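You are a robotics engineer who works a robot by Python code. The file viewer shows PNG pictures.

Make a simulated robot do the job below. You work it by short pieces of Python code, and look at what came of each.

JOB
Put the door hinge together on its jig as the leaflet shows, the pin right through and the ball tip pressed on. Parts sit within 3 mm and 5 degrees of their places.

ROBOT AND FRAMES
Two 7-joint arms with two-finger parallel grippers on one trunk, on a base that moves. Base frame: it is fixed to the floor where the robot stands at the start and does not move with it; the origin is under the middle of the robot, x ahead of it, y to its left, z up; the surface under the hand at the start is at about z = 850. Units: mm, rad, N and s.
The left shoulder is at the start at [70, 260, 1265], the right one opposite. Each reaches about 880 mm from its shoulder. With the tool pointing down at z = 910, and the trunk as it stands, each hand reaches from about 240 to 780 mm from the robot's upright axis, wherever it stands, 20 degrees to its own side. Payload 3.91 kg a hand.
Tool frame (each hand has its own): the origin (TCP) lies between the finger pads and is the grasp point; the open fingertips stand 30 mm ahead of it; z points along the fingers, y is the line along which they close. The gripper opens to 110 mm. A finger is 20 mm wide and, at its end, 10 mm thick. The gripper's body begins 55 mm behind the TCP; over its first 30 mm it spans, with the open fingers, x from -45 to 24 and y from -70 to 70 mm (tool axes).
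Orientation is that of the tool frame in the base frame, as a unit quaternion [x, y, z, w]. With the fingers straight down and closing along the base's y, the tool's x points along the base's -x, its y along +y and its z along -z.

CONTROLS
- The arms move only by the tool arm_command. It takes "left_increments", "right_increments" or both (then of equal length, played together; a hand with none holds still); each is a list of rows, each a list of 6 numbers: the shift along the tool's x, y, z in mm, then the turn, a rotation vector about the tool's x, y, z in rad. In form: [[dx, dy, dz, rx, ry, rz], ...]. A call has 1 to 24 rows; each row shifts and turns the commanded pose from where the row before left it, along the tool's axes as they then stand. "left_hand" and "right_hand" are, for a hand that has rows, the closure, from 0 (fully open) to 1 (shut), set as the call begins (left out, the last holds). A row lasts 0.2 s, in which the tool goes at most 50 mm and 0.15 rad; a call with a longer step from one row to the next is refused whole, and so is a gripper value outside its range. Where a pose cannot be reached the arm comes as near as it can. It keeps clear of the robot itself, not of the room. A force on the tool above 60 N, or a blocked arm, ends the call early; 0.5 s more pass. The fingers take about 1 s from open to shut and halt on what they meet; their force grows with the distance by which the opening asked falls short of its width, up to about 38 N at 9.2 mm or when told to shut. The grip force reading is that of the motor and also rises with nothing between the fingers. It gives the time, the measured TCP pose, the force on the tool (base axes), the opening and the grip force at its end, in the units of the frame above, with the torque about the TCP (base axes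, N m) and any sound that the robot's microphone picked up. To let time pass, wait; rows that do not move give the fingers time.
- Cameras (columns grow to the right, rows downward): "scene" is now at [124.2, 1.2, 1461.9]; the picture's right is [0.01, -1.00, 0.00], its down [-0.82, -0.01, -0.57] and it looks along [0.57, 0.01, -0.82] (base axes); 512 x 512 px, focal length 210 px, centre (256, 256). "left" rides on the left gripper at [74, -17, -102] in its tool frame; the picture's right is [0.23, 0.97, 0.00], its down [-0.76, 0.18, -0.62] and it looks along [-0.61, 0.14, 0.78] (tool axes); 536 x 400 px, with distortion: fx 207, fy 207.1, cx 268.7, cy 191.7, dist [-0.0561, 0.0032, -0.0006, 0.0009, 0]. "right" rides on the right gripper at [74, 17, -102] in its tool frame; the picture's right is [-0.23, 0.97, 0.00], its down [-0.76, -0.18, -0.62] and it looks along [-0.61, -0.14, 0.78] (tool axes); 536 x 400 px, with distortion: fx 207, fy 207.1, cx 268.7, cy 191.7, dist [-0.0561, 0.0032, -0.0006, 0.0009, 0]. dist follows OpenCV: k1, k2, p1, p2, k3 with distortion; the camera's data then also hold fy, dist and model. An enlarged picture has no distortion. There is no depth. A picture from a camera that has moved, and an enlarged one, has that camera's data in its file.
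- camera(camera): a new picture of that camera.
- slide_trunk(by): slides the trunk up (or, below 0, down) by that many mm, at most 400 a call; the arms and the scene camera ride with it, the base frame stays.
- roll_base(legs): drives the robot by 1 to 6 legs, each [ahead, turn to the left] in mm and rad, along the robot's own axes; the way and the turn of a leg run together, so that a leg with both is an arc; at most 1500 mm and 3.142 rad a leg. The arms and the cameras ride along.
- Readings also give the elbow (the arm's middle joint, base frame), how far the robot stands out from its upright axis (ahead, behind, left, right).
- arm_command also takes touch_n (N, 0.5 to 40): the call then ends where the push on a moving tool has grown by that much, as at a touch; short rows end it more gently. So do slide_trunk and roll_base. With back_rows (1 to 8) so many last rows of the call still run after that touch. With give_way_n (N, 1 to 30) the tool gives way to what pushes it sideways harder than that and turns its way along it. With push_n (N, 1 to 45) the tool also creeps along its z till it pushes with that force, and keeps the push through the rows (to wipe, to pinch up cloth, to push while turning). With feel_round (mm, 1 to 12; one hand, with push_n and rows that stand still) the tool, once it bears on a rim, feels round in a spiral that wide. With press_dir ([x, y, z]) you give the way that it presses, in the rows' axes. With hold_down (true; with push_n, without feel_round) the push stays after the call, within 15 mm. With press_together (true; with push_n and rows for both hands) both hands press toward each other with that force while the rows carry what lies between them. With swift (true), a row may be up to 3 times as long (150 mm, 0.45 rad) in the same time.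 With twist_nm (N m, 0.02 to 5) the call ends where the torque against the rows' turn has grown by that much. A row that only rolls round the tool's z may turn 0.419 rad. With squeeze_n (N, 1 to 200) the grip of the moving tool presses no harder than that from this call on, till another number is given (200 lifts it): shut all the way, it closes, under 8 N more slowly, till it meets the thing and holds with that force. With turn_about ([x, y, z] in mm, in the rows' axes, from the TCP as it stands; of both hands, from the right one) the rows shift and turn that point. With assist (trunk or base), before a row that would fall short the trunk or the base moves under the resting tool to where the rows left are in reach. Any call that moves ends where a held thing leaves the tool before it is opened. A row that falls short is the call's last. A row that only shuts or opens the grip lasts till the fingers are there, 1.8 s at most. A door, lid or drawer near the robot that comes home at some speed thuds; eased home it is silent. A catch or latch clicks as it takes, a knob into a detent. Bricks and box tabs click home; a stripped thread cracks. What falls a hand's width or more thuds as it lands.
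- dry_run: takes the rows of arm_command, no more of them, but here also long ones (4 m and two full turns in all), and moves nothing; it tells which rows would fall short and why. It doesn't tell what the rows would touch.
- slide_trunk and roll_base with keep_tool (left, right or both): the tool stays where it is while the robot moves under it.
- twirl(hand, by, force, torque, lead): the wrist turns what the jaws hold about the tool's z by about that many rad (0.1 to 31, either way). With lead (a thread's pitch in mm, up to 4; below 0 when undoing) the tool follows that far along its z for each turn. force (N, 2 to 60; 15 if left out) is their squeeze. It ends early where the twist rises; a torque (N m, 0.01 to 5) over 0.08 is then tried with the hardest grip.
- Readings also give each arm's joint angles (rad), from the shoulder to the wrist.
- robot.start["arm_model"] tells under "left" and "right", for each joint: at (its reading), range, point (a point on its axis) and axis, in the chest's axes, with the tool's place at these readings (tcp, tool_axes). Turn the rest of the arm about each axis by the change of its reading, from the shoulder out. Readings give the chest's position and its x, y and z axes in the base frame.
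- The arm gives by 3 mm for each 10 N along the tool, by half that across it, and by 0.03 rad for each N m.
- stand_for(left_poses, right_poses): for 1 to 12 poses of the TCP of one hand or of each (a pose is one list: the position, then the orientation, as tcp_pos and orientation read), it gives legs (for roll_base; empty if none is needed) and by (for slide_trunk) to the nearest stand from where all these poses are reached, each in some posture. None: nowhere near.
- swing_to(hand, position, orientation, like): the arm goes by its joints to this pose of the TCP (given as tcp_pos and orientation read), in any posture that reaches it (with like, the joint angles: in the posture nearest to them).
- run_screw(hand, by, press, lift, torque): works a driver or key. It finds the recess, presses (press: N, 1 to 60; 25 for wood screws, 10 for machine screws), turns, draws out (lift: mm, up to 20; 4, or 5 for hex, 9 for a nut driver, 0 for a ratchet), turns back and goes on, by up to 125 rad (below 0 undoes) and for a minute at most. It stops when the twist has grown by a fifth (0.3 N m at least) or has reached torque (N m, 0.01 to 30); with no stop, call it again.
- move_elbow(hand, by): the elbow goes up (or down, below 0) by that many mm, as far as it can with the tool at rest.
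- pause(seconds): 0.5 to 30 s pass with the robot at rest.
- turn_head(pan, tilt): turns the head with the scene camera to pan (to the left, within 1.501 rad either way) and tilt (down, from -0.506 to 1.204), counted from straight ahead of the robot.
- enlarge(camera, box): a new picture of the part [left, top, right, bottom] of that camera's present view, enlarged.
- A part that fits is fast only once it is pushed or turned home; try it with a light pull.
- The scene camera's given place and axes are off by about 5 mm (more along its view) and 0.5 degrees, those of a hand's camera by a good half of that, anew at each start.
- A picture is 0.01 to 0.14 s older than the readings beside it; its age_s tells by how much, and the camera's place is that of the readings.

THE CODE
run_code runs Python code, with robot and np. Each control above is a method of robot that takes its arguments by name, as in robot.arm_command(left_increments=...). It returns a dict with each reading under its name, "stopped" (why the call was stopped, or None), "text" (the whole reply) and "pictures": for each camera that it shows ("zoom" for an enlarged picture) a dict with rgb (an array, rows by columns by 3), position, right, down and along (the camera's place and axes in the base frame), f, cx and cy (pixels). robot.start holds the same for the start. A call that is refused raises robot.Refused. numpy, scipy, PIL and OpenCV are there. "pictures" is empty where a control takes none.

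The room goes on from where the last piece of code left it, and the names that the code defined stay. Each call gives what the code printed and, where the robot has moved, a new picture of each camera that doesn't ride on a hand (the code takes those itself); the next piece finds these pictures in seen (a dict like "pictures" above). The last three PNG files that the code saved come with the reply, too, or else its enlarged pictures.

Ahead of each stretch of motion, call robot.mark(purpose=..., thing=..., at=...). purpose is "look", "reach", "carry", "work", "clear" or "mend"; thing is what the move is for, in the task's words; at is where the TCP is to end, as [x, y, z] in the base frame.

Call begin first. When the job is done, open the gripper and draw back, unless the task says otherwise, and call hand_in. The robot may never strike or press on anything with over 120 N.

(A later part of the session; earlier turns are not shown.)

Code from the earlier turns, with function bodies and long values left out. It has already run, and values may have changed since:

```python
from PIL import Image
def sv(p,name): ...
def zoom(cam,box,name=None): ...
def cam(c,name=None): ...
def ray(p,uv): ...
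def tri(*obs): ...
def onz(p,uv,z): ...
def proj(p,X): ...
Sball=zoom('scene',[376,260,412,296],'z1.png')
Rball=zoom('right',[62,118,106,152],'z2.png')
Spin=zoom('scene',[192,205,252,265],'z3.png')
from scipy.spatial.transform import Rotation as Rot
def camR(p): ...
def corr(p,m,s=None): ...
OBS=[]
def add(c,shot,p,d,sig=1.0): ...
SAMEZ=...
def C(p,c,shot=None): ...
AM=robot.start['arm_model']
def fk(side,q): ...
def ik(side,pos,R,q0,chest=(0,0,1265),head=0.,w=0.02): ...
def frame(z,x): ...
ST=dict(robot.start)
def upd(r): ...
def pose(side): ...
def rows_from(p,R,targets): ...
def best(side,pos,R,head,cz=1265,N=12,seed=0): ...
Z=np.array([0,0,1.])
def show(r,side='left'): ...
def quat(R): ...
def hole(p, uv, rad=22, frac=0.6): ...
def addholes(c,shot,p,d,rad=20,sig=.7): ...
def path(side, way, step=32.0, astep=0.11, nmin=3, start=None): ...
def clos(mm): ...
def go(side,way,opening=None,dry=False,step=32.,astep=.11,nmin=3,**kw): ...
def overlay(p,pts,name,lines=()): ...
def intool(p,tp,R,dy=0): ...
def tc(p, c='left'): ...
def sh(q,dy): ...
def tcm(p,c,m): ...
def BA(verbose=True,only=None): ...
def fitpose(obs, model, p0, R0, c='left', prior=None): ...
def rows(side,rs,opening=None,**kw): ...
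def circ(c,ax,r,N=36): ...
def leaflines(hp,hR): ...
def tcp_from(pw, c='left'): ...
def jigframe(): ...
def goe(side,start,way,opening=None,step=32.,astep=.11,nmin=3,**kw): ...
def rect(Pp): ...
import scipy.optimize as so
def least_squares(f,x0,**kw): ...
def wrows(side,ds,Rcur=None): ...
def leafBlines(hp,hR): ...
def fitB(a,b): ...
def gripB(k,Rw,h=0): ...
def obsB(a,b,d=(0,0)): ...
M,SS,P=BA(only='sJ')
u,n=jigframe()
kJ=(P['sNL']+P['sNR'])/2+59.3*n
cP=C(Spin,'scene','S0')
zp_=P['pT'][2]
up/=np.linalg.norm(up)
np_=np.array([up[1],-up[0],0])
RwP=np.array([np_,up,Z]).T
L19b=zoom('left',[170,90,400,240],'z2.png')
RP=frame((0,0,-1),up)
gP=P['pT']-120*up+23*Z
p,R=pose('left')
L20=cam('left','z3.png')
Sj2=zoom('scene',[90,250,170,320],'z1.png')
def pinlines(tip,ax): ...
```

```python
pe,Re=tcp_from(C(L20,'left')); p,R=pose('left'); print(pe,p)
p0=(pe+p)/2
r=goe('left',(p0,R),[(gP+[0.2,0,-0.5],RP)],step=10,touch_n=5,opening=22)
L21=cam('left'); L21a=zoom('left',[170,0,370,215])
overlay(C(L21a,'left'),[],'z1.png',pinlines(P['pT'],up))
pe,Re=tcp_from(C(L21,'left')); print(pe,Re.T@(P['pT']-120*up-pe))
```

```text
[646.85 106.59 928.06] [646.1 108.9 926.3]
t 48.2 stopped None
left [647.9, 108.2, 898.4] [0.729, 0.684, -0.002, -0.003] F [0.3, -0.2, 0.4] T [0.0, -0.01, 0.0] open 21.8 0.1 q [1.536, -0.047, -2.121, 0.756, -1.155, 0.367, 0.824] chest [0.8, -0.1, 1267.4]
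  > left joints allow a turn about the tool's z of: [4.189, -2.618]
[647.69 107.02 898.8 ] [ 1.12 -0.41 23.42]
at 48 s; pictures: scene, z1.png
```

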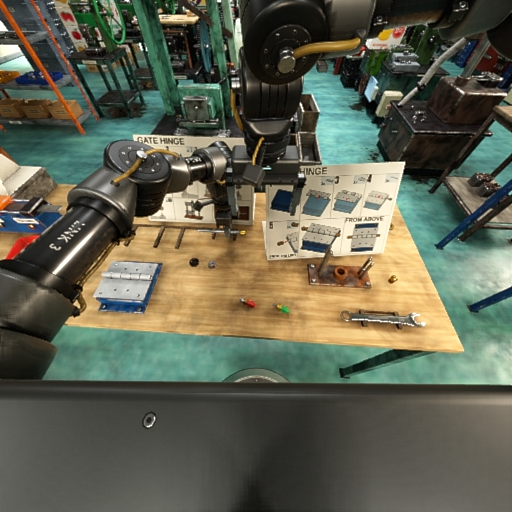

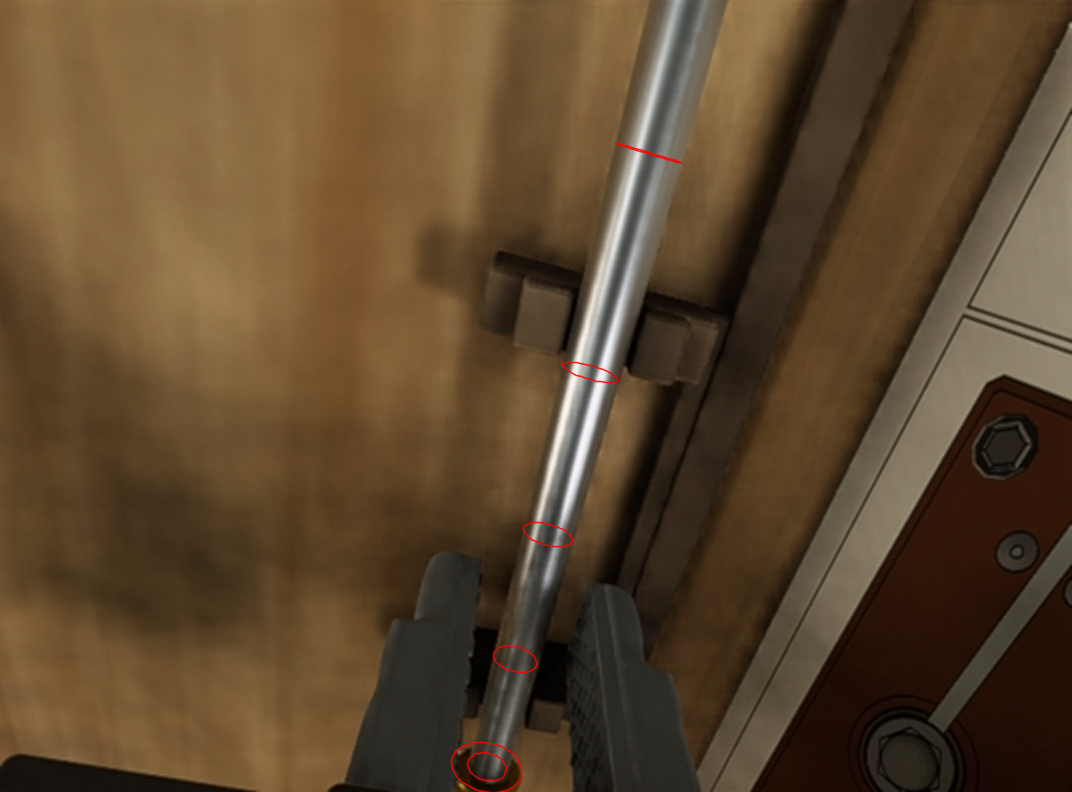

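```python
pin_hp=Re.T@(P['pT']-pe); pin_ax=Re.T@up; print(pin_hp,pin_ax)
r=rows('left',[[0,-0.3,0,0,0,0],[0]*6,[0]*6],opening=0)
L22a=zoom('left',[170,0,370,215])
kJ[2]=900.6
pin_hp=np.array([121.1,0,23.4+121.1*pin_ax[2]*0]); 
RPJ=frame((0,0,-1),u); tP=kJ-83*u-RPJ@pin_hp; print(tP)
robot.mark(purpose='carry',thing='hinge pin',at=[float(a) for a in tP])
p,R=pose('left')
r=go('left',[(p+20*Z,R),(p+[-30,8,40],R),(tP+[25,-14,8],RPJ),(tP,RPJ)],step=26)
L23=cam('left','l.png'); L23a=zoom('left',[170,0,370,215],'z1.png')
S23=zoom('scene',[135,255,185,305],'z2.png')
```

```text
[121.12  -0.95  23.59] [ 1. -0.  0.]
t 49.1 stopped None
left [646.5, 109.3, 896.9] [0.729, 0.684, -0.003, -0.003] F [-0.3, 0.1, -0.5] T [-0.03, 0.0, 0.03] open 9.2 38.3 q [1.536, -0.044, -2.117, 0.763, -1.155, 0.363, 0.827] chest [0.9, 0.1, 1267.4]
  > left joints allow a turn about the tool's z of: [4.189, -2.618]
[432.28 198.64 924.  ]
t 52.1 stopped None
left [433.5, 199.0, 922.2] [0.726, 0.687, -0.001, 0.003] F [-0.6, 0.6, -1.9] T [0.02, -0.02, -0.01] open 9.2 37.8 q [1.609, 0.508, -1.955, 2.068, -1.223, -0.143, 1.475] chest [0.2, 0.6, 1269.3]
  > left joints allow a turn about the tool's z of: [4.538, -1.396]
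at 52 s; pictures: scene, l.png, z1.png, z2.png
```

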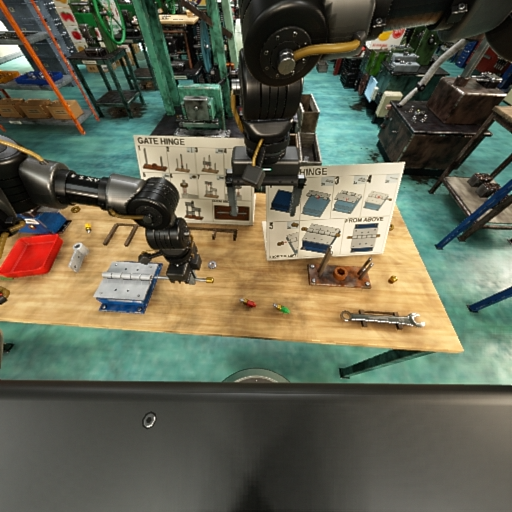

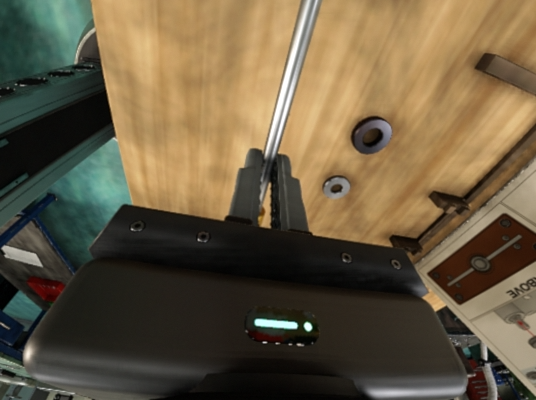

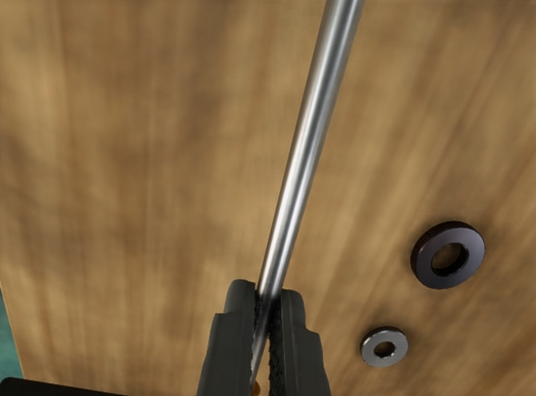

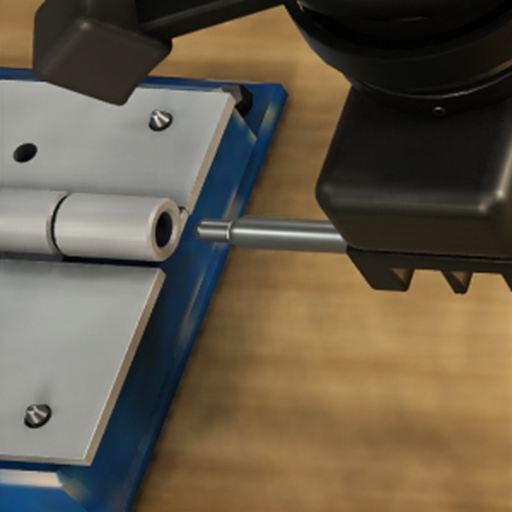

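```python
L23w=zoom('left',[310,105,410,210],'z1.png')
S23b=zoom('scene',[145,265,175,295],'z2.png')
im=np.hstack([L22a['rgb'][:,200:400],L23a['rgb'][:,200:400]]); Image.fromarray(im.astype(np.uint8)).resize((800,792)).save('z3.png')
```

```text
at 52 s; pictures: z1.png, z2.png, z3.png
```

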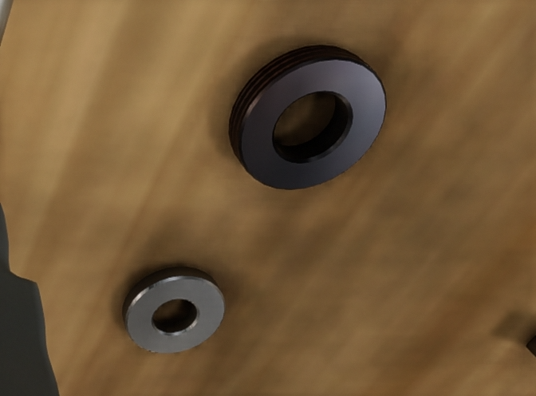

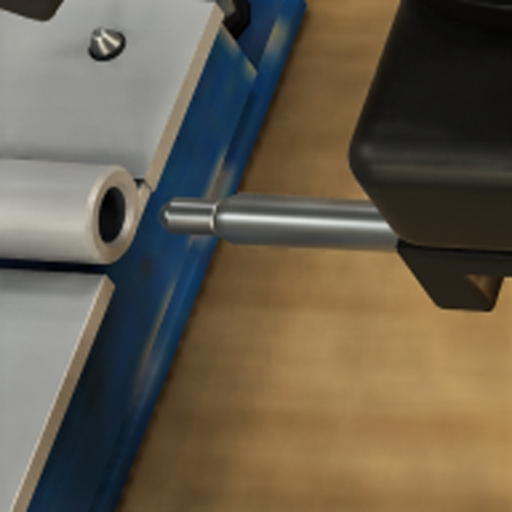

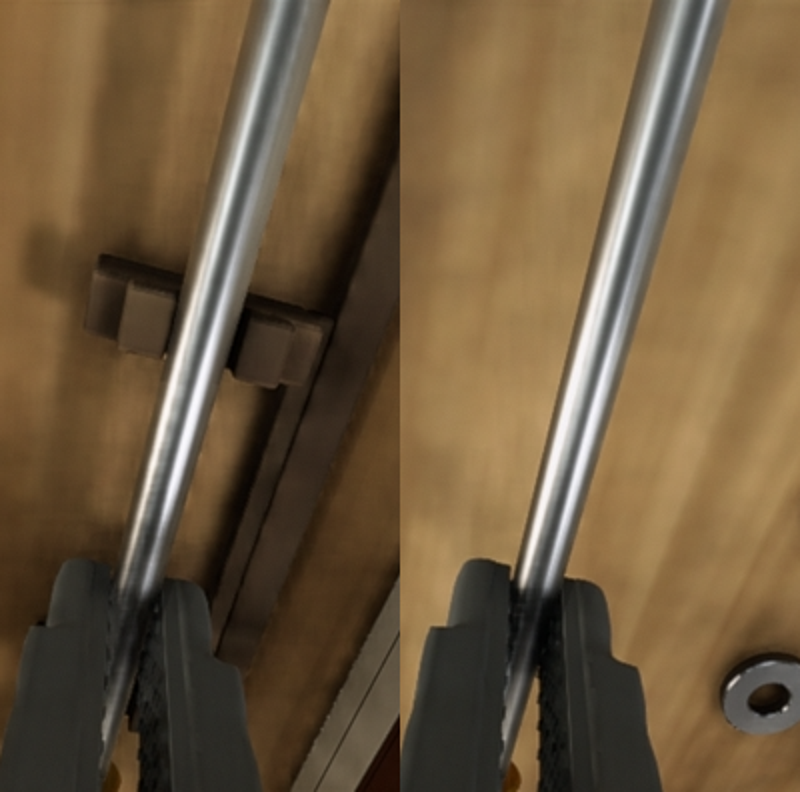

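```python
add('left','L23',L23w,dict(wS=(175,316),wB=(313,127)),1.5)
add('scene','S23',S23b,dict(JAk3=(113,214),sFR=(103,39)),2)
add('scene','S23',S23,dict(JA3=(25,153),sNR=(34,409),JAcR=(229,91)),1.5)
add('scene','S20',Sj2,dict(JA2=(227.5,153),JA3=(302,157.5),JAcL=(141,103),JAcR=(432,119),sNL=(67,303),sNR=(309,318.5),sFL=(164,121),sFR=(386,134),JAk3=(389,205),JB2=(162.5,284.5),JB3=(242,289)),1.3)
print(hole(L19b,(209,42),18)[0],hole(L19b,(189,150),16)[0],hole(L19b,(411,91),17)[0],hole(L19b,(366,185),14)[0])
add('left','L19',L19b,dict(JB2=hole(L19b,(209,42),18)[0],JB3=hole(L19b,(189,150),16)[0],JA2=hole(L19b,(411,91),17)[0],JA3=hole(L19b,(366,185),14)[0],sNR=(140,230)))
OBS[:]=[o for o in OBS if o[3] not in('JAk3','JAk1','JAk2')]
SAMEZ[-1]=['JA2','JA3','JAcL','JAcR','JB2','JB3']
M,SS,P=BA(only='sJw')
u,n=jigframe(); RJ=np.array([n,u,Z]).T
kJ=(P['sNL']+P['sNR']+P['sFL']+P['sFR'])/4+9.5*n; kJ[2]=P['JB2'][2]+5.75; print('kJ',kJ)
for k in('JA2','JA3','JB2','JB3'): print(k,RJ.T@(P[k]-kJ))
pe,Re=tcp_from(C(L23,'left','L23')); print(pe,pose('left')[0])
pin_hp=np.array([121.1,0,23.5])
print('tip',RJ.T@(pe+Re@pin_hp-kJ),'axis',RJ.T@Re[:,0],'grip',RJ.T@(pe+Re@[0,0,23.4]-kJ))
cs=C(S23b,'scene','S23')
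def online(c,uv,o,a):
    oo,d=ray(c,uv); w=np.cross(a,d); w/=np.linalg.norm(w); t=np.linalg.lstsq(np.array([a,-d]).T,oo-o,rcond=None)[0]; return t[0],(oo-o)@w,w
for nm,uv in(('bore',(113,214)),('tip',(163,215)),('shoulder',(219,218)),('shaft',(370,225))): print(nm,online(cs,uv,kJ,u))
```

```text
[209.25  42.39] [188.13 149.48] [410.72  90.99] [366.12 184.52]
rms 0.5085633980891955 fing [0.45 0.88 0.23]
scene [-2.3  -5.74 -4.97] [-0.06  0.3   0.04]
left [ 1.25 -1.02 -7.21] [-0.04  0.01 -0.26]
right [-0.73 -0.38 -3.9 ] [-0.08  0.02 -0.29]
L0 [ 0.29  1.07 -0.07] [-0.01 -0.01  0.06]
L1 [-0.25 -0.26 -0.23] [ 0.02  0.01 -0.06]
L17 [ 0.08 -1.13  0.88] [ 0.   -0.   -0.01]
L19 [-0.11 -0.19 -1.1 ] [ 0.01 -0.   -0.  ]
L2 [-0.08  1.03 -0.98] [-0.01 -0.03  0.  ]
L23 [ 0.36 -0.35 -0.08] [ 0.01  0.02 -0.01]
L3 [-0.07 -0.13 -0.05] [ 0. -0.  0.]
L5 [-0.12 -0.17  0.38] [-0.02  0.   -0.  ]
L6 [-0.78 -0.72  0.32] [ 0.02 -0.01 -0.01]
L8 [-0.39  0.2   0.32] [-0.02 -0.   -0.  ]
R0 [-0.09 -0.05 -0.11] [-0.01  0.   -0.02]
S0 [-0.08 -0.05 -0.05] [-0.02 -0.    0.03]
S20 [ 0.01 -0.01  0.04] [ 0.    0.   -0.02]
S23 [ 0.15 -0.09 -0.12] [ 0.02  0.   -0.  ]
S8 [-0.15  0.01  0.06] [-0.    0.   -0.01]
JA2 [470.72 419.66 895.97] [0.55 0.48 0.97]
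JA3 [468.77 381.83 895.94] [0.47 0.42 0.96]
JAcL [499.12 473.93 896.03] [0.55 0.38 0.97]
JAcR [492.67 324.15 895.78] [0.57 0.5  0.96]
JB2 [398.98 423.82 895.97] [0.49 0.51 0.97]
JB3 [396.89 386.01 895.98] [0.51 0.53 0.97]
sFL [487.31 456.82 898.97] [0.39 0.32 0.92]
sFR [480.87 342.98 898.98] [0.39 0.35 0.92]
sNL [387.74 462.44 898.96] [0.39 0.37 0.93]
sNR [381.31 348.61 898.92] [0.38 0.39 0.93]
wB [524.75 219.07 858.64] [0.51 0.53 1.02]
wS [516.25 156.36 855.9 ] [0.56 0.66 1.03]
yaw from u, v 3.2341646401583355 3.233779720539058 99.72477742202936
kJ [443.79 402.18 901.72]
JA2 [25.9  18.98 -5.75]
JA3 [ 26.09 -18.9   -5.79]
JB2 [-45.96  19.09  -5.75]
JB3 [-45.92 -18.79  -5.75]
[432.41 197.38 924.27] [433.5 199.  922.2]
tip [ -0.01 -84.17  -1.75] axis [-0.    1.   -0.01] grip [   0.23 -205.27   -0.85]
bore (np.float64(-75.0069766554649), np.float64(0.25711070096466015), array([-0.89,  0.05, -0.46]))
tip (np.float64(-84.77761571517561), np.float64(-0.12873718046164276), array([-0.89,  0.05, -0.46]))
shoulder (np.float64(-95.75484547031652), np.float64(-0.20213671599676167), array([-0.89,  0.05, -0.46]))
shaft (np.float64(-125.26959841094008), np.float64(-0.6069751476638615), array([-0.89,  0.05, -0.46]))
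at 52 s; pictures: none, as the robot has not moved
```

```python
p,R=pose('left')
robot.mark(purpose='work',thing='hinge pin',at=[float(a) for a in p+116*u])
R2=Rot.from_rotvec(n*np.radians(0.25)).as_matrix()@R
T=[(p+4*u+0.5*Z-0.4*n,R2)]+[(p+s_*u+0.5*Z-0.4*n,R2) for s_ in (9,14,19,25,33,43,53,63,73,83,93,103,111,116)]
r=rows('left',rows_from(p,R,T),touch_n=10)
print('went',(pose('left')[0]-p)@u)
L24=cam('left','l.png'); S24=zoom('scene',[120,245,200,320],'z1.png')
```

```text
t 57.1 stopped None
left [439.5, 312.0, 924.7] [0.728, 0.686, 0.004, 0.002] F [-0.3, -1.9, -5.4] T [-0.2, 0.02, -0.01] open 9.2 38.6 q [1.653, 0.803, -2.007, 2.063, -1.208, -0.131, 1.168] chest [0.7, 0.9, 1265.1]
  > left joints allow a turn about the tool's z of: [4.189, -1.745]
went 113.15852613229244
at 57 s; pictures: scene, l.png, z1.png
```

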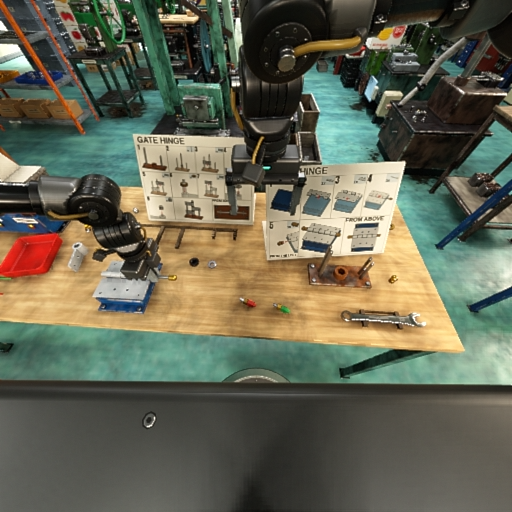

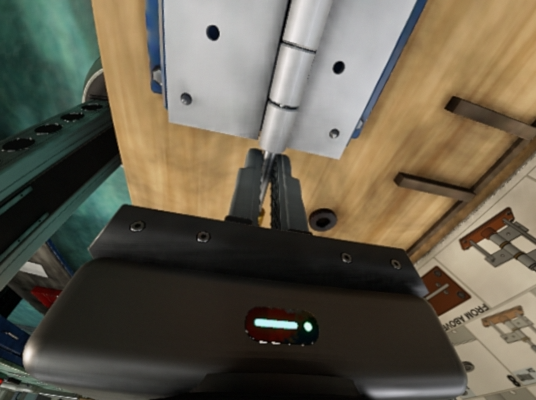

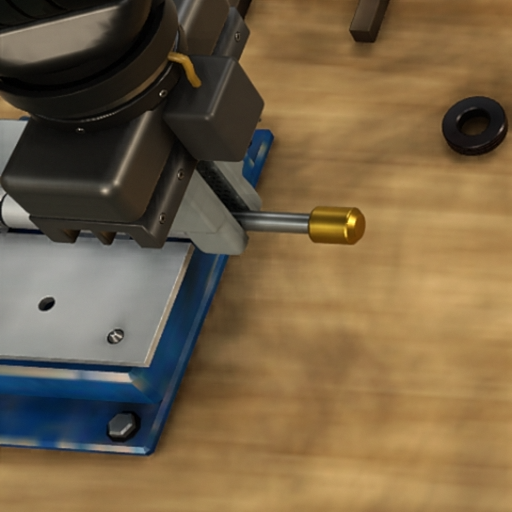

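```python
p,R=pose('left')
robot.mark(purpose='reach',thing='hinge pin head',at=[float(a) for a in p-55*u])
r=rows('left',wrows('left',[-0.3*Z,-0.4*Z,-8*u,-17*u,-17*u,-9*u,-4*u]),opening=30)
L25=cam('left'); L25a=zoom('left',[170,0,370,215],'z1.png'); S25=zoom('scene',[120,245,200,320],'z2.png')
```

```text
t 59.2 stopped None
left [435.3, 258.2, 923.8] [0.727, 0.687, 0.004, 0.002] F [0.5, -0.5, 0.1] T [0.0, 0.04, 0.0] open 30.2 0.0 q [1.635, 0.663, -1.986, 2.086, -1.216, -0.145, 1.332] chest [0.5, 0.4, 1268.3]
  > left joints allow a turn about the tool's z of: [4.363, -1.571]
at 59 s; pictures: scene, z1.png, z2.png
```

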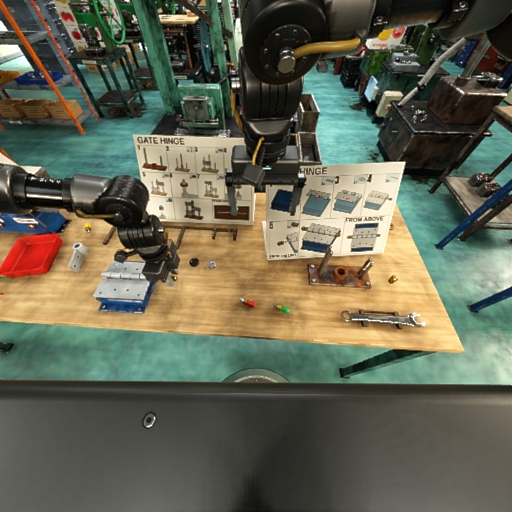

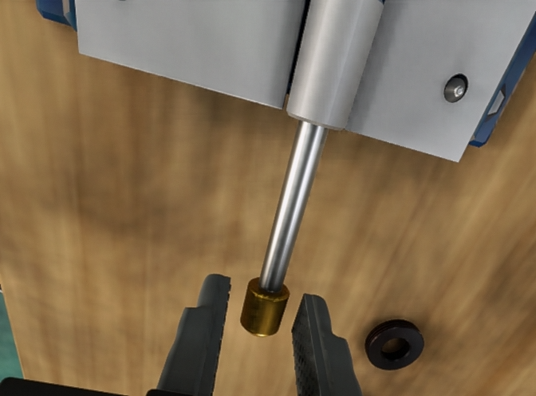

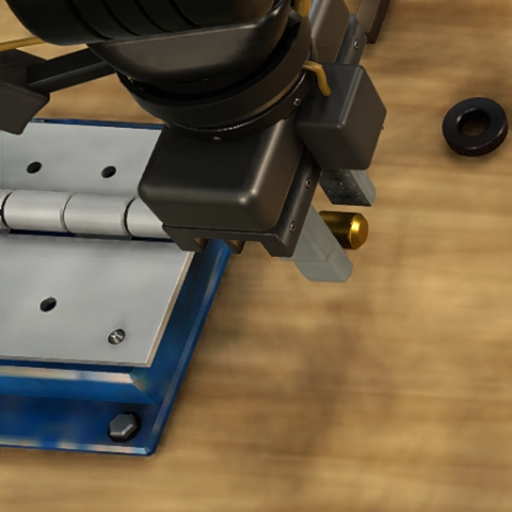

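```python
L25h=zoom('left',[235,130,300,190]); t25=tcm(L25h,'left',M['left'])
p,R=pose('left')
ta=tcm(L25a,'left',M['left'])
for nm,uv in(('shaft at knuckle',(313,127)),('shaft at head',(269,290))): print(nm,onz(ta,uv,23))
print('sFR tip',onz(ta,(457,92),25.8),'B corner',onz(ta,(79,53),28.8),onz(ta,(283,108),28.8),'A corner',onz(ta,(459,163),28.8))
overlay(t25,[],'z1.png',pinlines(np.array([176,0,23.]),np.array([1.,0,0])))
```

```text
shaft at knuckle [68.88  0.   23.  ]
shaft at head [11.18  0.11 23.  ]
sFR tip [87.1  39.43 25.8 ] B corner [ 70.08 -70.95  28.8 ] [71.06 -9.93 28.8 ] A corner [69.99 52.15 28.8 ]
at 59 s; pictures: z1.png
```

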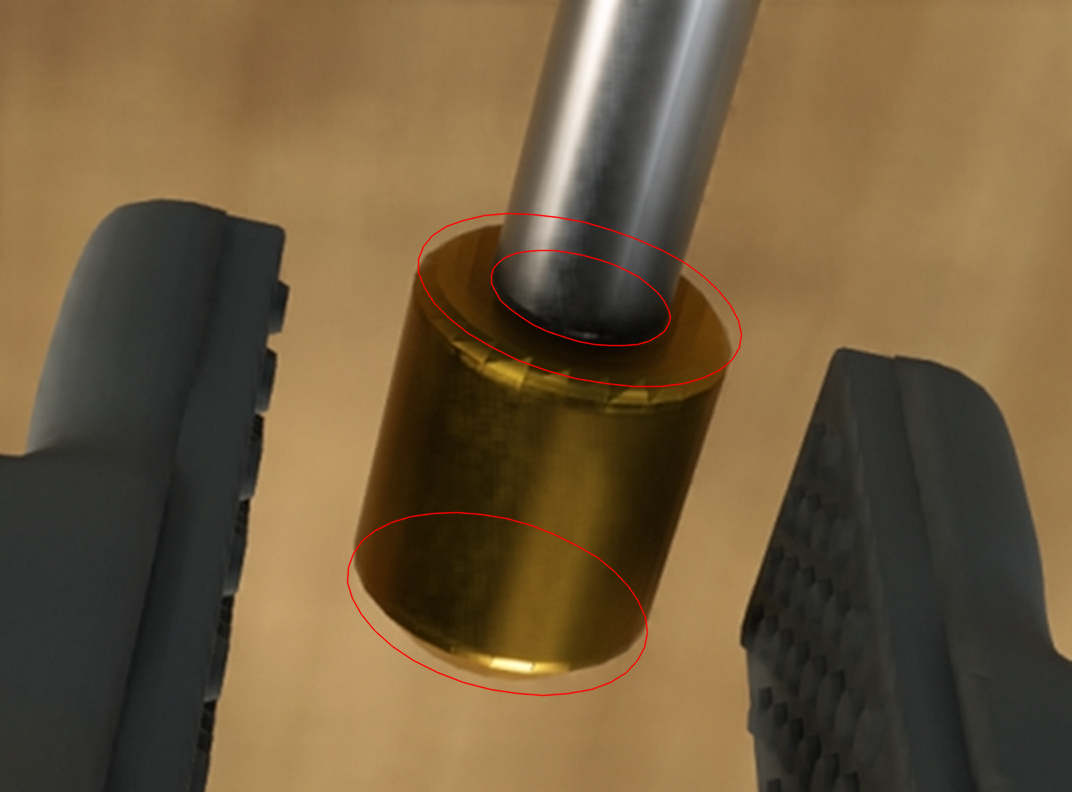

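```python
r=rows('left',[[0]*6,[0]*6,[0]*6],opening=0)
p,R=pose('left')
robot.mark(purpose='work',thing='hinge pin',at=[float(a) for a in p+57.5*u])
r=rows('left',wrows('left',[5*u,9*u-0.3*Z,10*u-.2*Z,10*u,9*u,6*u,4*u,2.5*u,2*u,2*u,2*u,2*u]),touch_n=15)
print('went',(pose('left')[0]-p)@u)
L26=cam('left'); L26a=zoom('left',[170,0,370,215],'z1.png'); L26h=zoom('left',[235,130,300,190],'z3.png'); S26=zoom('scene',[85,240,175,325],'z2.png')
```

```text
t 60.4 stopped None
left [435.4, 258.3, 923.5] [0.727, 0.687, 0.004, 0.002] F [0.2, 0.4, -0.7] T [-0.01, -0.03, 0.02] open 16.8 38.3 q [1.634, 0.663, -1.986, 2.086, -1.216, -0.145, 1.33] chest [0.4, 0.6, 1268.3]
  > left joints allow a turn about the tool's z of: [4.363, -1.571]
t 63.9 stopped None
left [438.7, 318.0, 925.2] [0.728, 0.685, 0.0, 0.005] F [-0.7, -8.0, -0.1] T [-0.24, 0.02, -0.06] open 16.8 38.2 q [1.66, 0.824, -2.023, 2.056, -1.189, -0.126, 1.134] chest [1.1, -1.6, 1268.4]
  > left joints allow a turn about the tool's z of: [4.189, -1.745]
went 59.79109148498918
at 64 s; pictures: scene, z1.png, z3.png, z2.png
```

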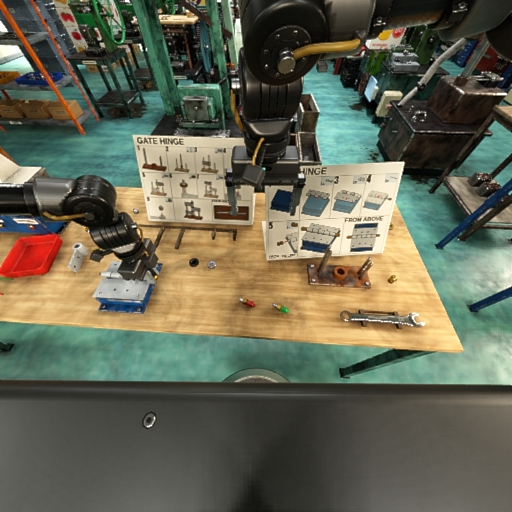

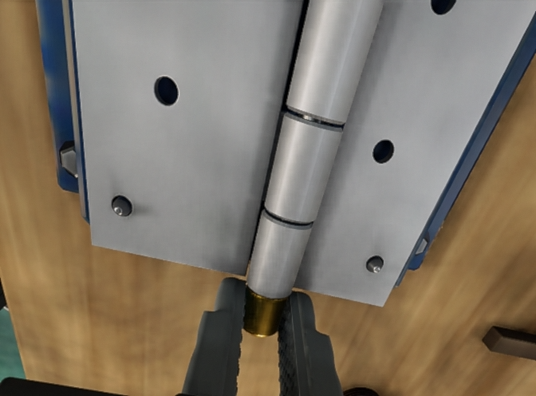

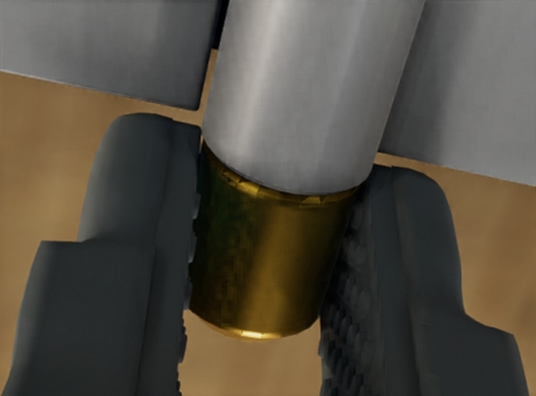

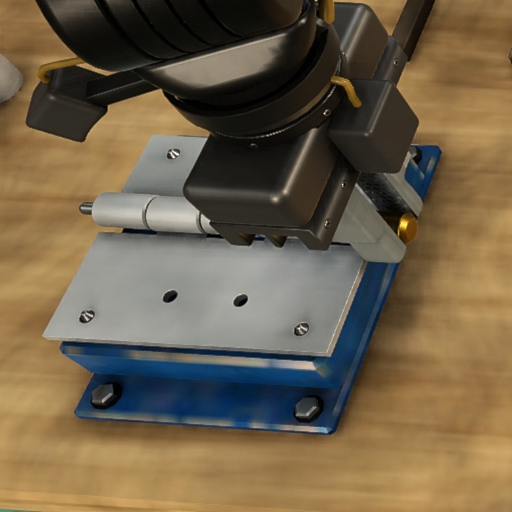

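```python
p,R=pose('left')
r=rows('left',wrows('left',[1.5*u-0.3*Z,1.5*u-.3*Z,1.5*u,1.5*u,1.5*u]),touch_n=14)
print('went',(pose('left')[0]-p)@u)
L27h=zoom('left',[235,130,300,190],'z1.png'); S27=zoom('scene',[92,255,132,295],'z2.png')
```

```text
t 65.6 stopped stopped in row 5 (left hand): the force on the tool changed by as much as was asked; the commanded pose now lies on the row's line, as far along as the tool got
left [438.3, 318.7, 924.7] [0.729, 0.685, -0.004, 0.008] F [0.9, -5.3, 1.9] T [-0.27, -0.02, -0.19] open 16.8 37.8 q [1.655, 0.831, -2.014, 2.053, -1.185, -0.12, 1.121] chest [1.1, -1.2, 1268.4]
  > left joints allow a turn about the tool's z of: [4.189, -1.745]
  > stopped in row 5 (left hand): the force on the tool changed by as much as was asked; the commanded pose now lies on the row's line, as far along as the tool got
went 0.6763183704947214
at 66 s; pictures: scene, z1.png, z2.png
```

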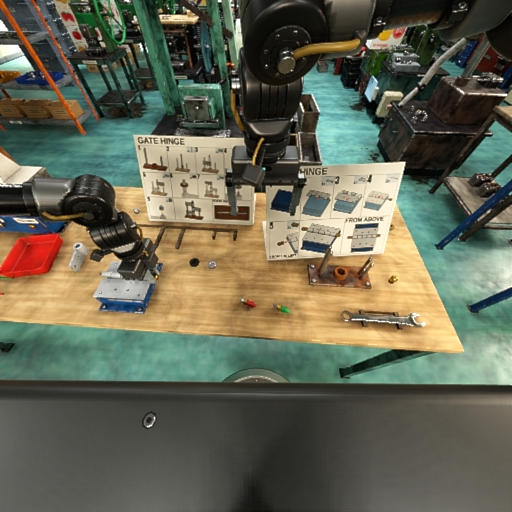

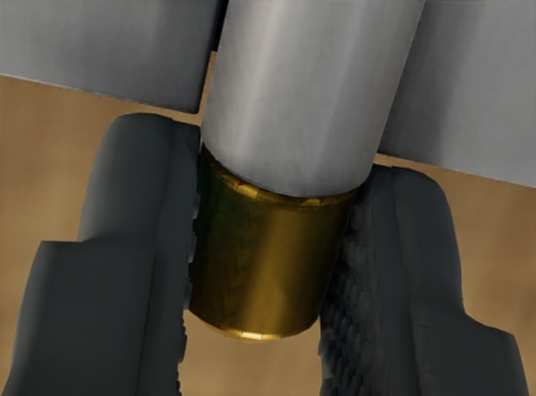

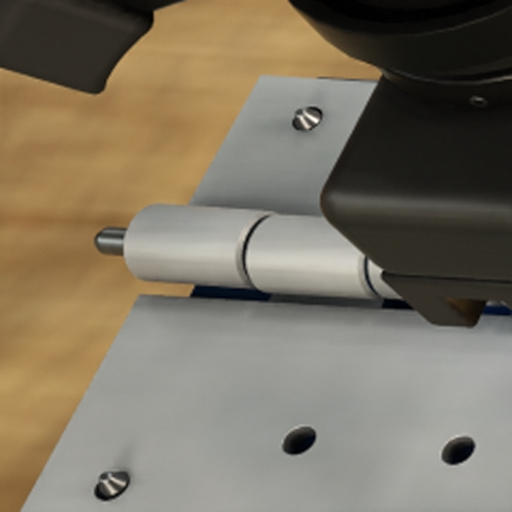

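```python
p,R=pose('left')
r=rows('left',wrows('left',[-1.5*u,-1.5*u,-1.5*u,-1.5*u,-1*u]),touch_n=11)
print('went',(pose('left')[0]-p)@u)
L28h=zoom('left',[235,130,300,190],'z1.png'); S28=zoom('scene',[92,255,132,295],'z2.png')
```

```text
t 66.8 stopped None
left [440.0, 316.6, 924.8] [0.726, 0.688, 0.002, 0.002] F [-0.7, 2.8, 3.6] T [-0.12, 0.01, 0.0] open 16.8 37.7 q [1.655, 0.812, -2.014, 2.054, -1.199, -0.126, 1.154] chest [0.8, -0.6, 1268.1]
  > left joints allow a turn about the tool's z of: [4.189, -1.745]
went -2.0007466861127035
at 67 s; pictures: scene, z1.png, z2.png
```

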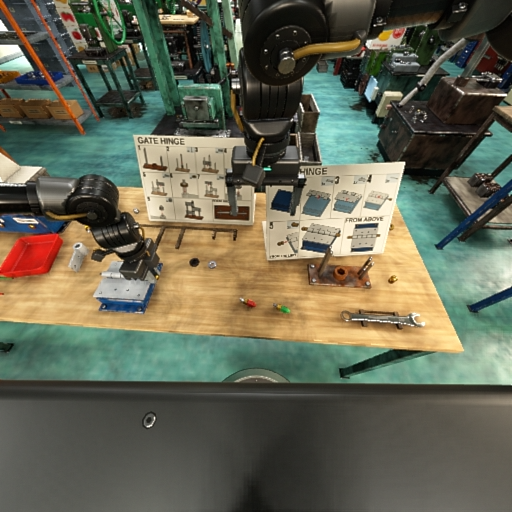

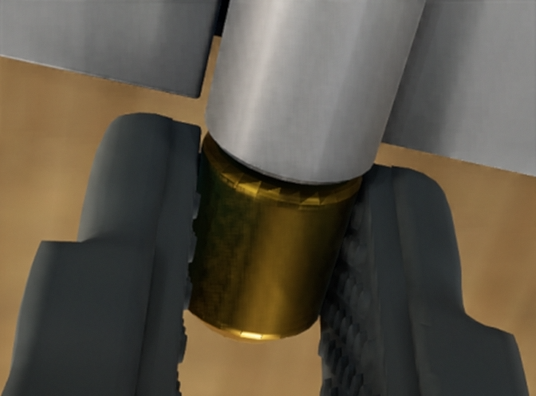

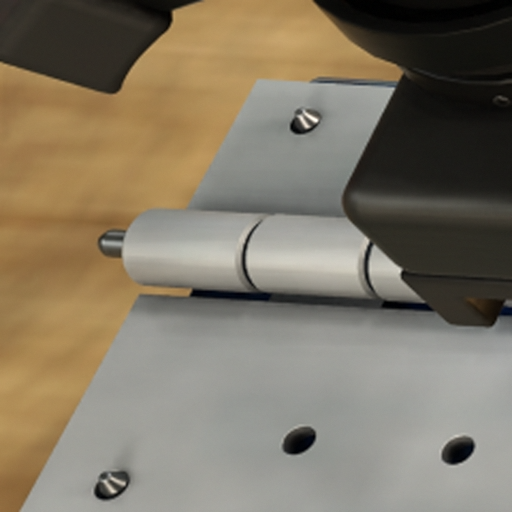

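```python
r=rows('left',wrows('left',[1.5*u+0.4*Z,1.2*u,1*u,0.5*u]),touch_n=9)
L29h=zoom('left',[235,130,300,190],'z1.png')
p,R=pose('left')
robot.mark(purpose='clear',thing='hinge pin',at=[float(a) for a in p+40*Z])
r=rows('left',wrows('left',[0*u,0*u,-1*u+3*Z,-2*u+14*Z,-6*u+20*Z]),opening=40)
L30=cam('left','l.png'); L30a=zoom('left',[170,0,400,215],'z2.png')
```

```text
t 68.0 stopped None
left [438.5, 318.6, 924.1] [0.726, 0.687, 0.001, 0.003] F [-0.5, -2.7, 2.3] T [-0.13, -0.01, -0.02] open 16.8 38.1 q [1.655, 0.819, -2.014, 2.054, -1.197, -0.126, 1.145] chest [-0.7, -0.4, 1268.2]
  > left joints allow a turn about the tool's z of: [4.189, -1.745]
t 70.2 stopped None
left [438.3, 309.9, 958.7] [0.726, 0.687, 0.004, 0.0] F [0.7, 0.9, -0.5] T [-0.02, -0.01, 0.0] open 40.0 0.0 q [1.726, 0.805, -1.977, 2.11, -1.265, -0.063, 1.22] chest [0.6, -0.2, 1270.3]
  > left joints allow a turn about the tool's z of: [4.189, -1.745]
at 70 s; pictures: scene, z1.png, l.png, z2.png
```

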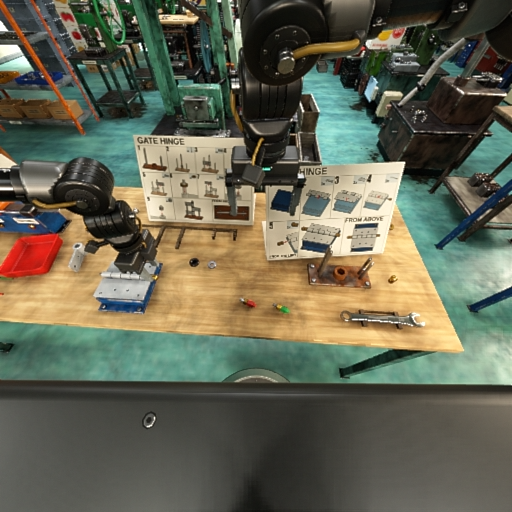

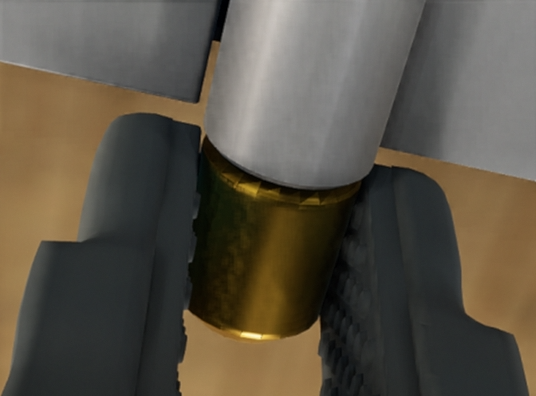

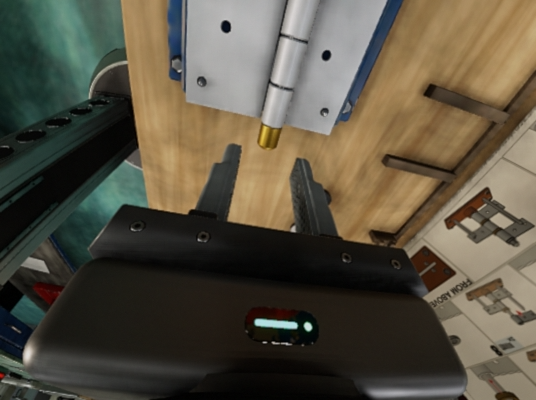

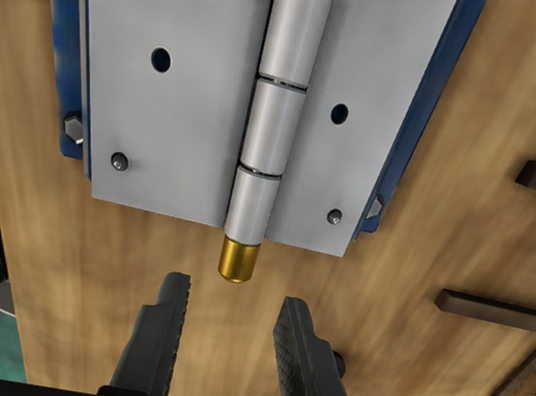

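```python
cb=C(Sball,'scene','S0'); cr=C(Rball,'right','R0')
print('ball',P['ball'],[ (k,P[k]) for k in('g1','g2','g3','g4')])
def sph(c,ctr,r):
    d=ctr-np.array(c['position']); return circ(ctr,d,r)
def balllines(c,ctr,ax,rs=10,rc=8.5,L=19.5,Lc=12):
    ax=np.array(ax,float)  # ax: from the centre to the mouth
    return [sph(c,ctr,rs),circ(ctr+L*ax,ax,rc),circ(ctr+(L-Lc)*ax,ax,rc)]
overlay(cb,[],'z1.png',balllines(cb,P['ball'],-Z)); overlay(cr,[],'z2.png',balllines(cr,P['ball'],-Z))
def Rz(a): return Rot.from_euler('z',a).as_matrix()
def pickR(az,a=45):
    h=np.array([np.cos(np.radians(az)),np.sin(np.radians(az)),0]); return frame(h*np.sin(np.radians(a))-Z*np.cos(np.radians(a)),Z)
q0=np.array(ST['left_joint angles'])
for head in(-.8,-.95,-1.1):
    for az in(-15,-25):
        Rk=pickR(az); 
        q,e1,e2,pts=ik('left',P['ball']-22*Rk[:,2],Rk,np.array([1.2,.2,-1.5,1.4,-.6,-1.2,-1.2]),chest=np.array([0,0,1268]),head=head)
        a_,b_=pts[3],pts[5]; g=P['g2']; t=np.clip((g-a_)@(b_-a_)/((b_-a_)@(b_-a_)),0,1)
        print(head,az,q,round(e1,1),'elbow',pts[3],'wrist',pts[5],'post dist',np.linalg.norm(a_+t*(b_-a_)-g).round())
```

```text
ball [ 459.82 -445.09  869.33] [('g1', array([ 489.63, -206.06, 1005.12])), ('g2', array([ 470.76, -204.82, 1005.09])), ('g3', array([ 482.57, -339.32,  955.93])), ('g4', array([ 463.5 , -338.45,  955.92]))]
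-0.8 -15 [ 0.87 -0.06 -1.13  1.21 -0.47 -1.67 -1.16] 0.0 elbow [ 404.76 -115.59 1034.53] wrist [ 314.94 -406.44 1019.19] post dist 93.0
-0.8 -25 [ 0.86  0.01 -1.14  1.31 -0.56 -1.58 -1.19] 0.0 elbow [ 424.26  -97.32 1030.97] wrist [ 323.85 -381.87 1019.19] post dist 83.0
-0.95 -15 [ 0.78  0.12 -1.03  1.41 -0.4  -1.78 -1.21] 0.0 elbow [ 427.6  -121.56 1009.86] wrist [ 314.94 -406.44 1019.19] post dist 71.0
-0.95 -25 [ 0.76  0.18 -1.03  1.5  -0.49 -1.69 -1.26] 0.0 elbow [ 443.59 -102.56 1006.07] wrist [ 323.86 -381.87 1019.19] post dist 65.0
-1.1 -15 [ 0.69  0.28 -0.95  1.59 -0.3  -1.87 -1.26] 0.0 elbow [ 448.81 -129.75  993.6 ] wrist [ 314.95 -406.44 1019.2 ] post dist 53.0
-1.1 -25 [ 0.66  0.34 -0.93  1.67 -0.38 -1.77 -1.33] 0.0 elbow [ 462.61 -109.6   990.42] wrist [ 323.86 -381.87 1019.2 ] post dist 51.0
at 70 s; pictures: z1.png, z2.png
```

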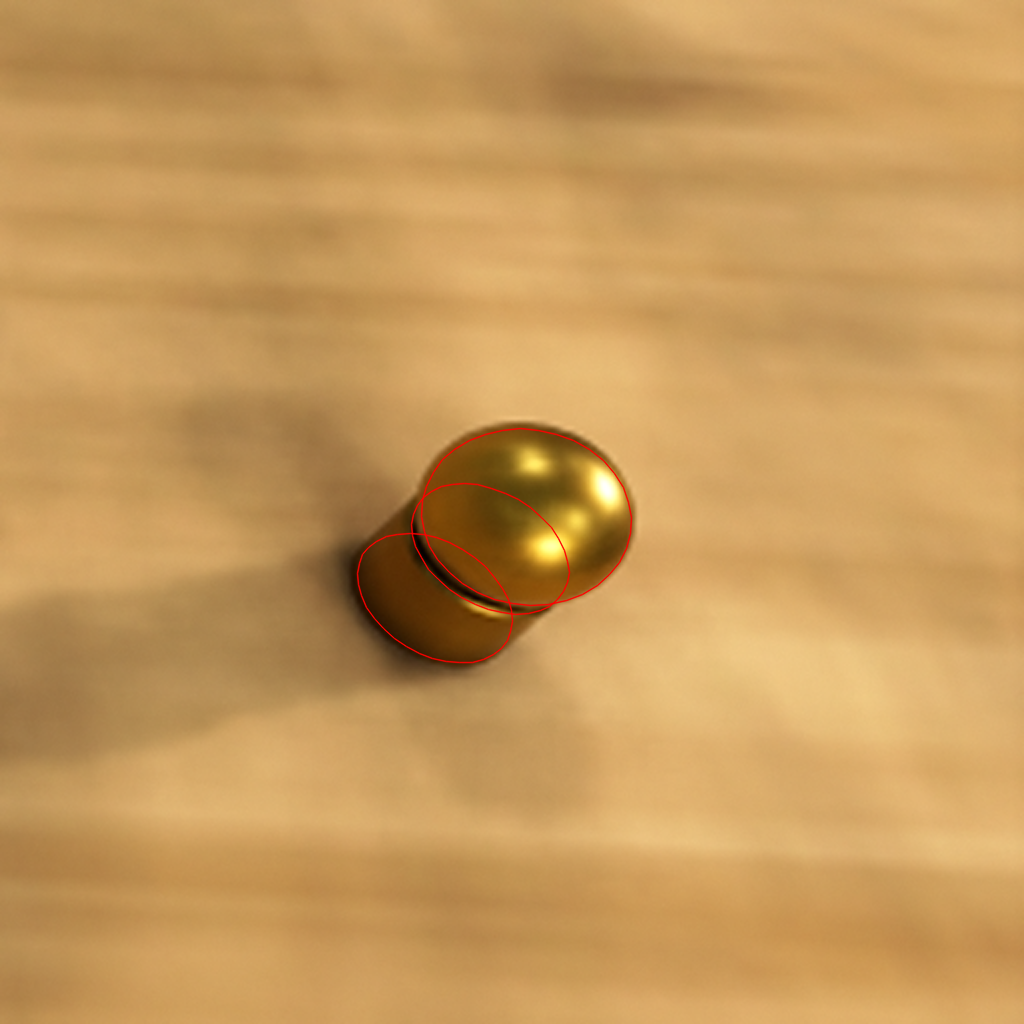

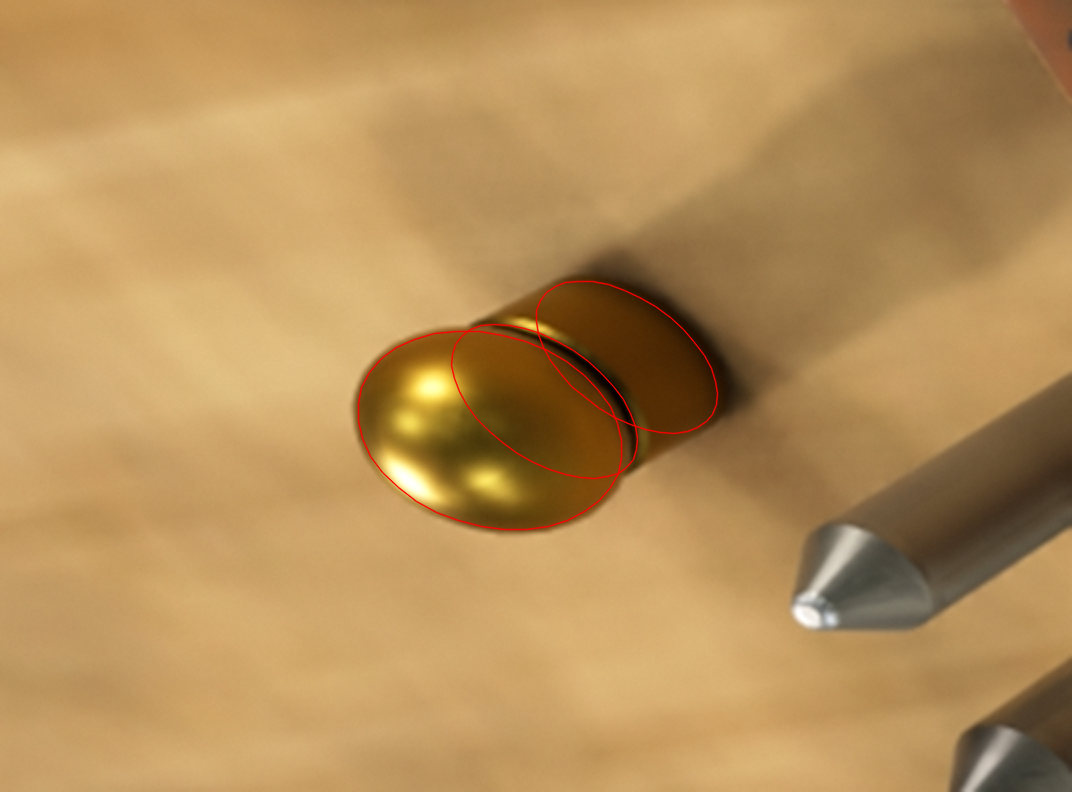

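```python
def ik_el(side,pos,R,q0,ez,chest,head):
    Rb=Rz(head); pos=Rb.T@(np.array(pos)-chest); R=Rb.T@R; rg=np.array(AM[side]['range']); q0=np.clip(q0,rg[:,0]+.02,rg[:,1]-.02)
    def f(q):
        p,Rr,pts=fk(side,q); return np.r_[(p-pos)/10,Rot.from_matrix(Rr@R.T).as_rotvec()*20,(pts[3][2]+chest[2]-ez)/300]
    s=so.least_squares(f,q0,bounds=(rg[:,0],rg[:,1])); p,Rr,pts=fk(side,s.x); return s.x,np.linalg.norm(p-pos),(Rb@pts.T).T+chest
for head in(-.7,-.85,-1.0):
  for az in(-18,):
    for ez in(1050,1150,1250,1320):
        Rk=pickR(az); q,e1,pts=ik_el('left',P['ball']-22*Rk[:,2],Rk,np.array([1.3,.2,-1.8,1.4,-.6,-1.2,-1.]),ez,np.array([0,0,1268.]),head)
        a_,b_=pts[3],pts[5]; g=P['g2']; t=np.clip((g-a_)@(b_-a_)/((b_-a_)@(b_-a_)),0,1)
        print(head,az,q,round(e1,1),'elbow',pts[3],'post dist',np.linalg.norm(a_+t*(b_-a_)-g).round())
Rk=pickR(-18); tp=P['ball']-22*Rk[:,2]
G=np.array([[x,y,z] for x in np.linspace(-45,24,8) for y in(-75,) for z in np.linspace(-55,-130,10)]+[[x,75,z] for x in np.linspace(-45,24,8) for z in np.linspace(-55,-130,10)])
W=tp+G@Rk.T
for k in('g3','g4'):
    m=W[W[:,2]<P[k][2]+10]; print(k,np.min(np.linalg.norm(m[:,:2]-P[k][:2],axis=1))-5)
print('lowest',W[:,2].min())
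print(robot.stand_for(left_poses=[[float(a) for a in tp]+quat(Rk)]))
```

```text
-0.7 -18 [ 0.91 -0.15 -1.22  1.1  -0.45 -1.56 -1.2 ] 0.0 elbow [ 393.05 -104.89 1050.  ] post dist 107.0
-0.7 -18 [ 1.23 -0.33 -1.67  0.8  -1.27 -1.02 -0.12] 0.0 elbow [ 374.43 -172.7  1150.  ] post dist 159.0
-0.7 -18 [ 1.35 -0.4  -2.    0.81 -1.26 -0.7   0.11] 0.1 elbow [ 358.21 -189.33 1181.29] post dist 183.0
-0.7 -18 [ 1.35 -0.4  -2.    0.81 -1.26 -0.7   0.12] 0.2 elbow [ 358.37 -189.4  1181.84] post dist 184.0
-0.85 -18 [ 0.91 -0.07 -1.    1.12 -1.23 -1.65 -0.53] 0.0 elbow [ 404.57 -145.38 1050.  ] post dist 91.0
-0.85 -18 [ 1.   -0.11 -1.11  1.01 -1.47 -1.53 -0.22] 0.3 elbow [ 402.86 -167.3  1078.24] post dist 103.0
-0.85 -18 [ 1.01 -0.11 -1.13  1.01 -1.47 -1.52 -0.21] 0.7 elbow [ 403.2  -168.14 1079.81] post dist 103.0
-0.85 -18 [ 1.01 -0.11 -1.13  1.01 -1.47 -1.51 -0.2 ] 1.0 elbow [ 403.45 -168.78 1081.  ] post dist 104.0
-1.0 -18 [ 0.72 -0.   -0.6   1.28 -1.47 -1.92 -0.51] 0.1 elbow [ 385.69 -154.96 1000.82] post dist 95.0
-1.0 -18 [ 0.72 -0.   -0.6   1.28 -1.47 -1.92 -0.51] 0.2 elbow [ 385.85 -155.12 1001.03] post dist 95.0
-1.0 -18 [ 0.72 -0.   -0.61  1.28 -1.47 -1.92 -0.51] 0.4 elbow [ 386.   -155.27 1001.25] post dist 95.0
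-1.0 -18 [ 0.72 -0.   -0.61  1.28 -1.47 -1.92 -0.51] 0.5 elbow [ 386.11 -155.38 1001.4 ] post dist 95.0
g3 36.98413622136198
g4 23.70171476605175
lowest 891.9540454724519
{'stopped': None, 'text': 'legs: [[0.0, -1.25], [237.2, 0.0], [0.0, 1.25]]\nby: 0.0', 'legs': [[0.0, -1.25], [237.2, 0.0], [0.0, 1.25]], 'by': 0.0, 'pictures': {}}
at 70 s; pictures: scene
```

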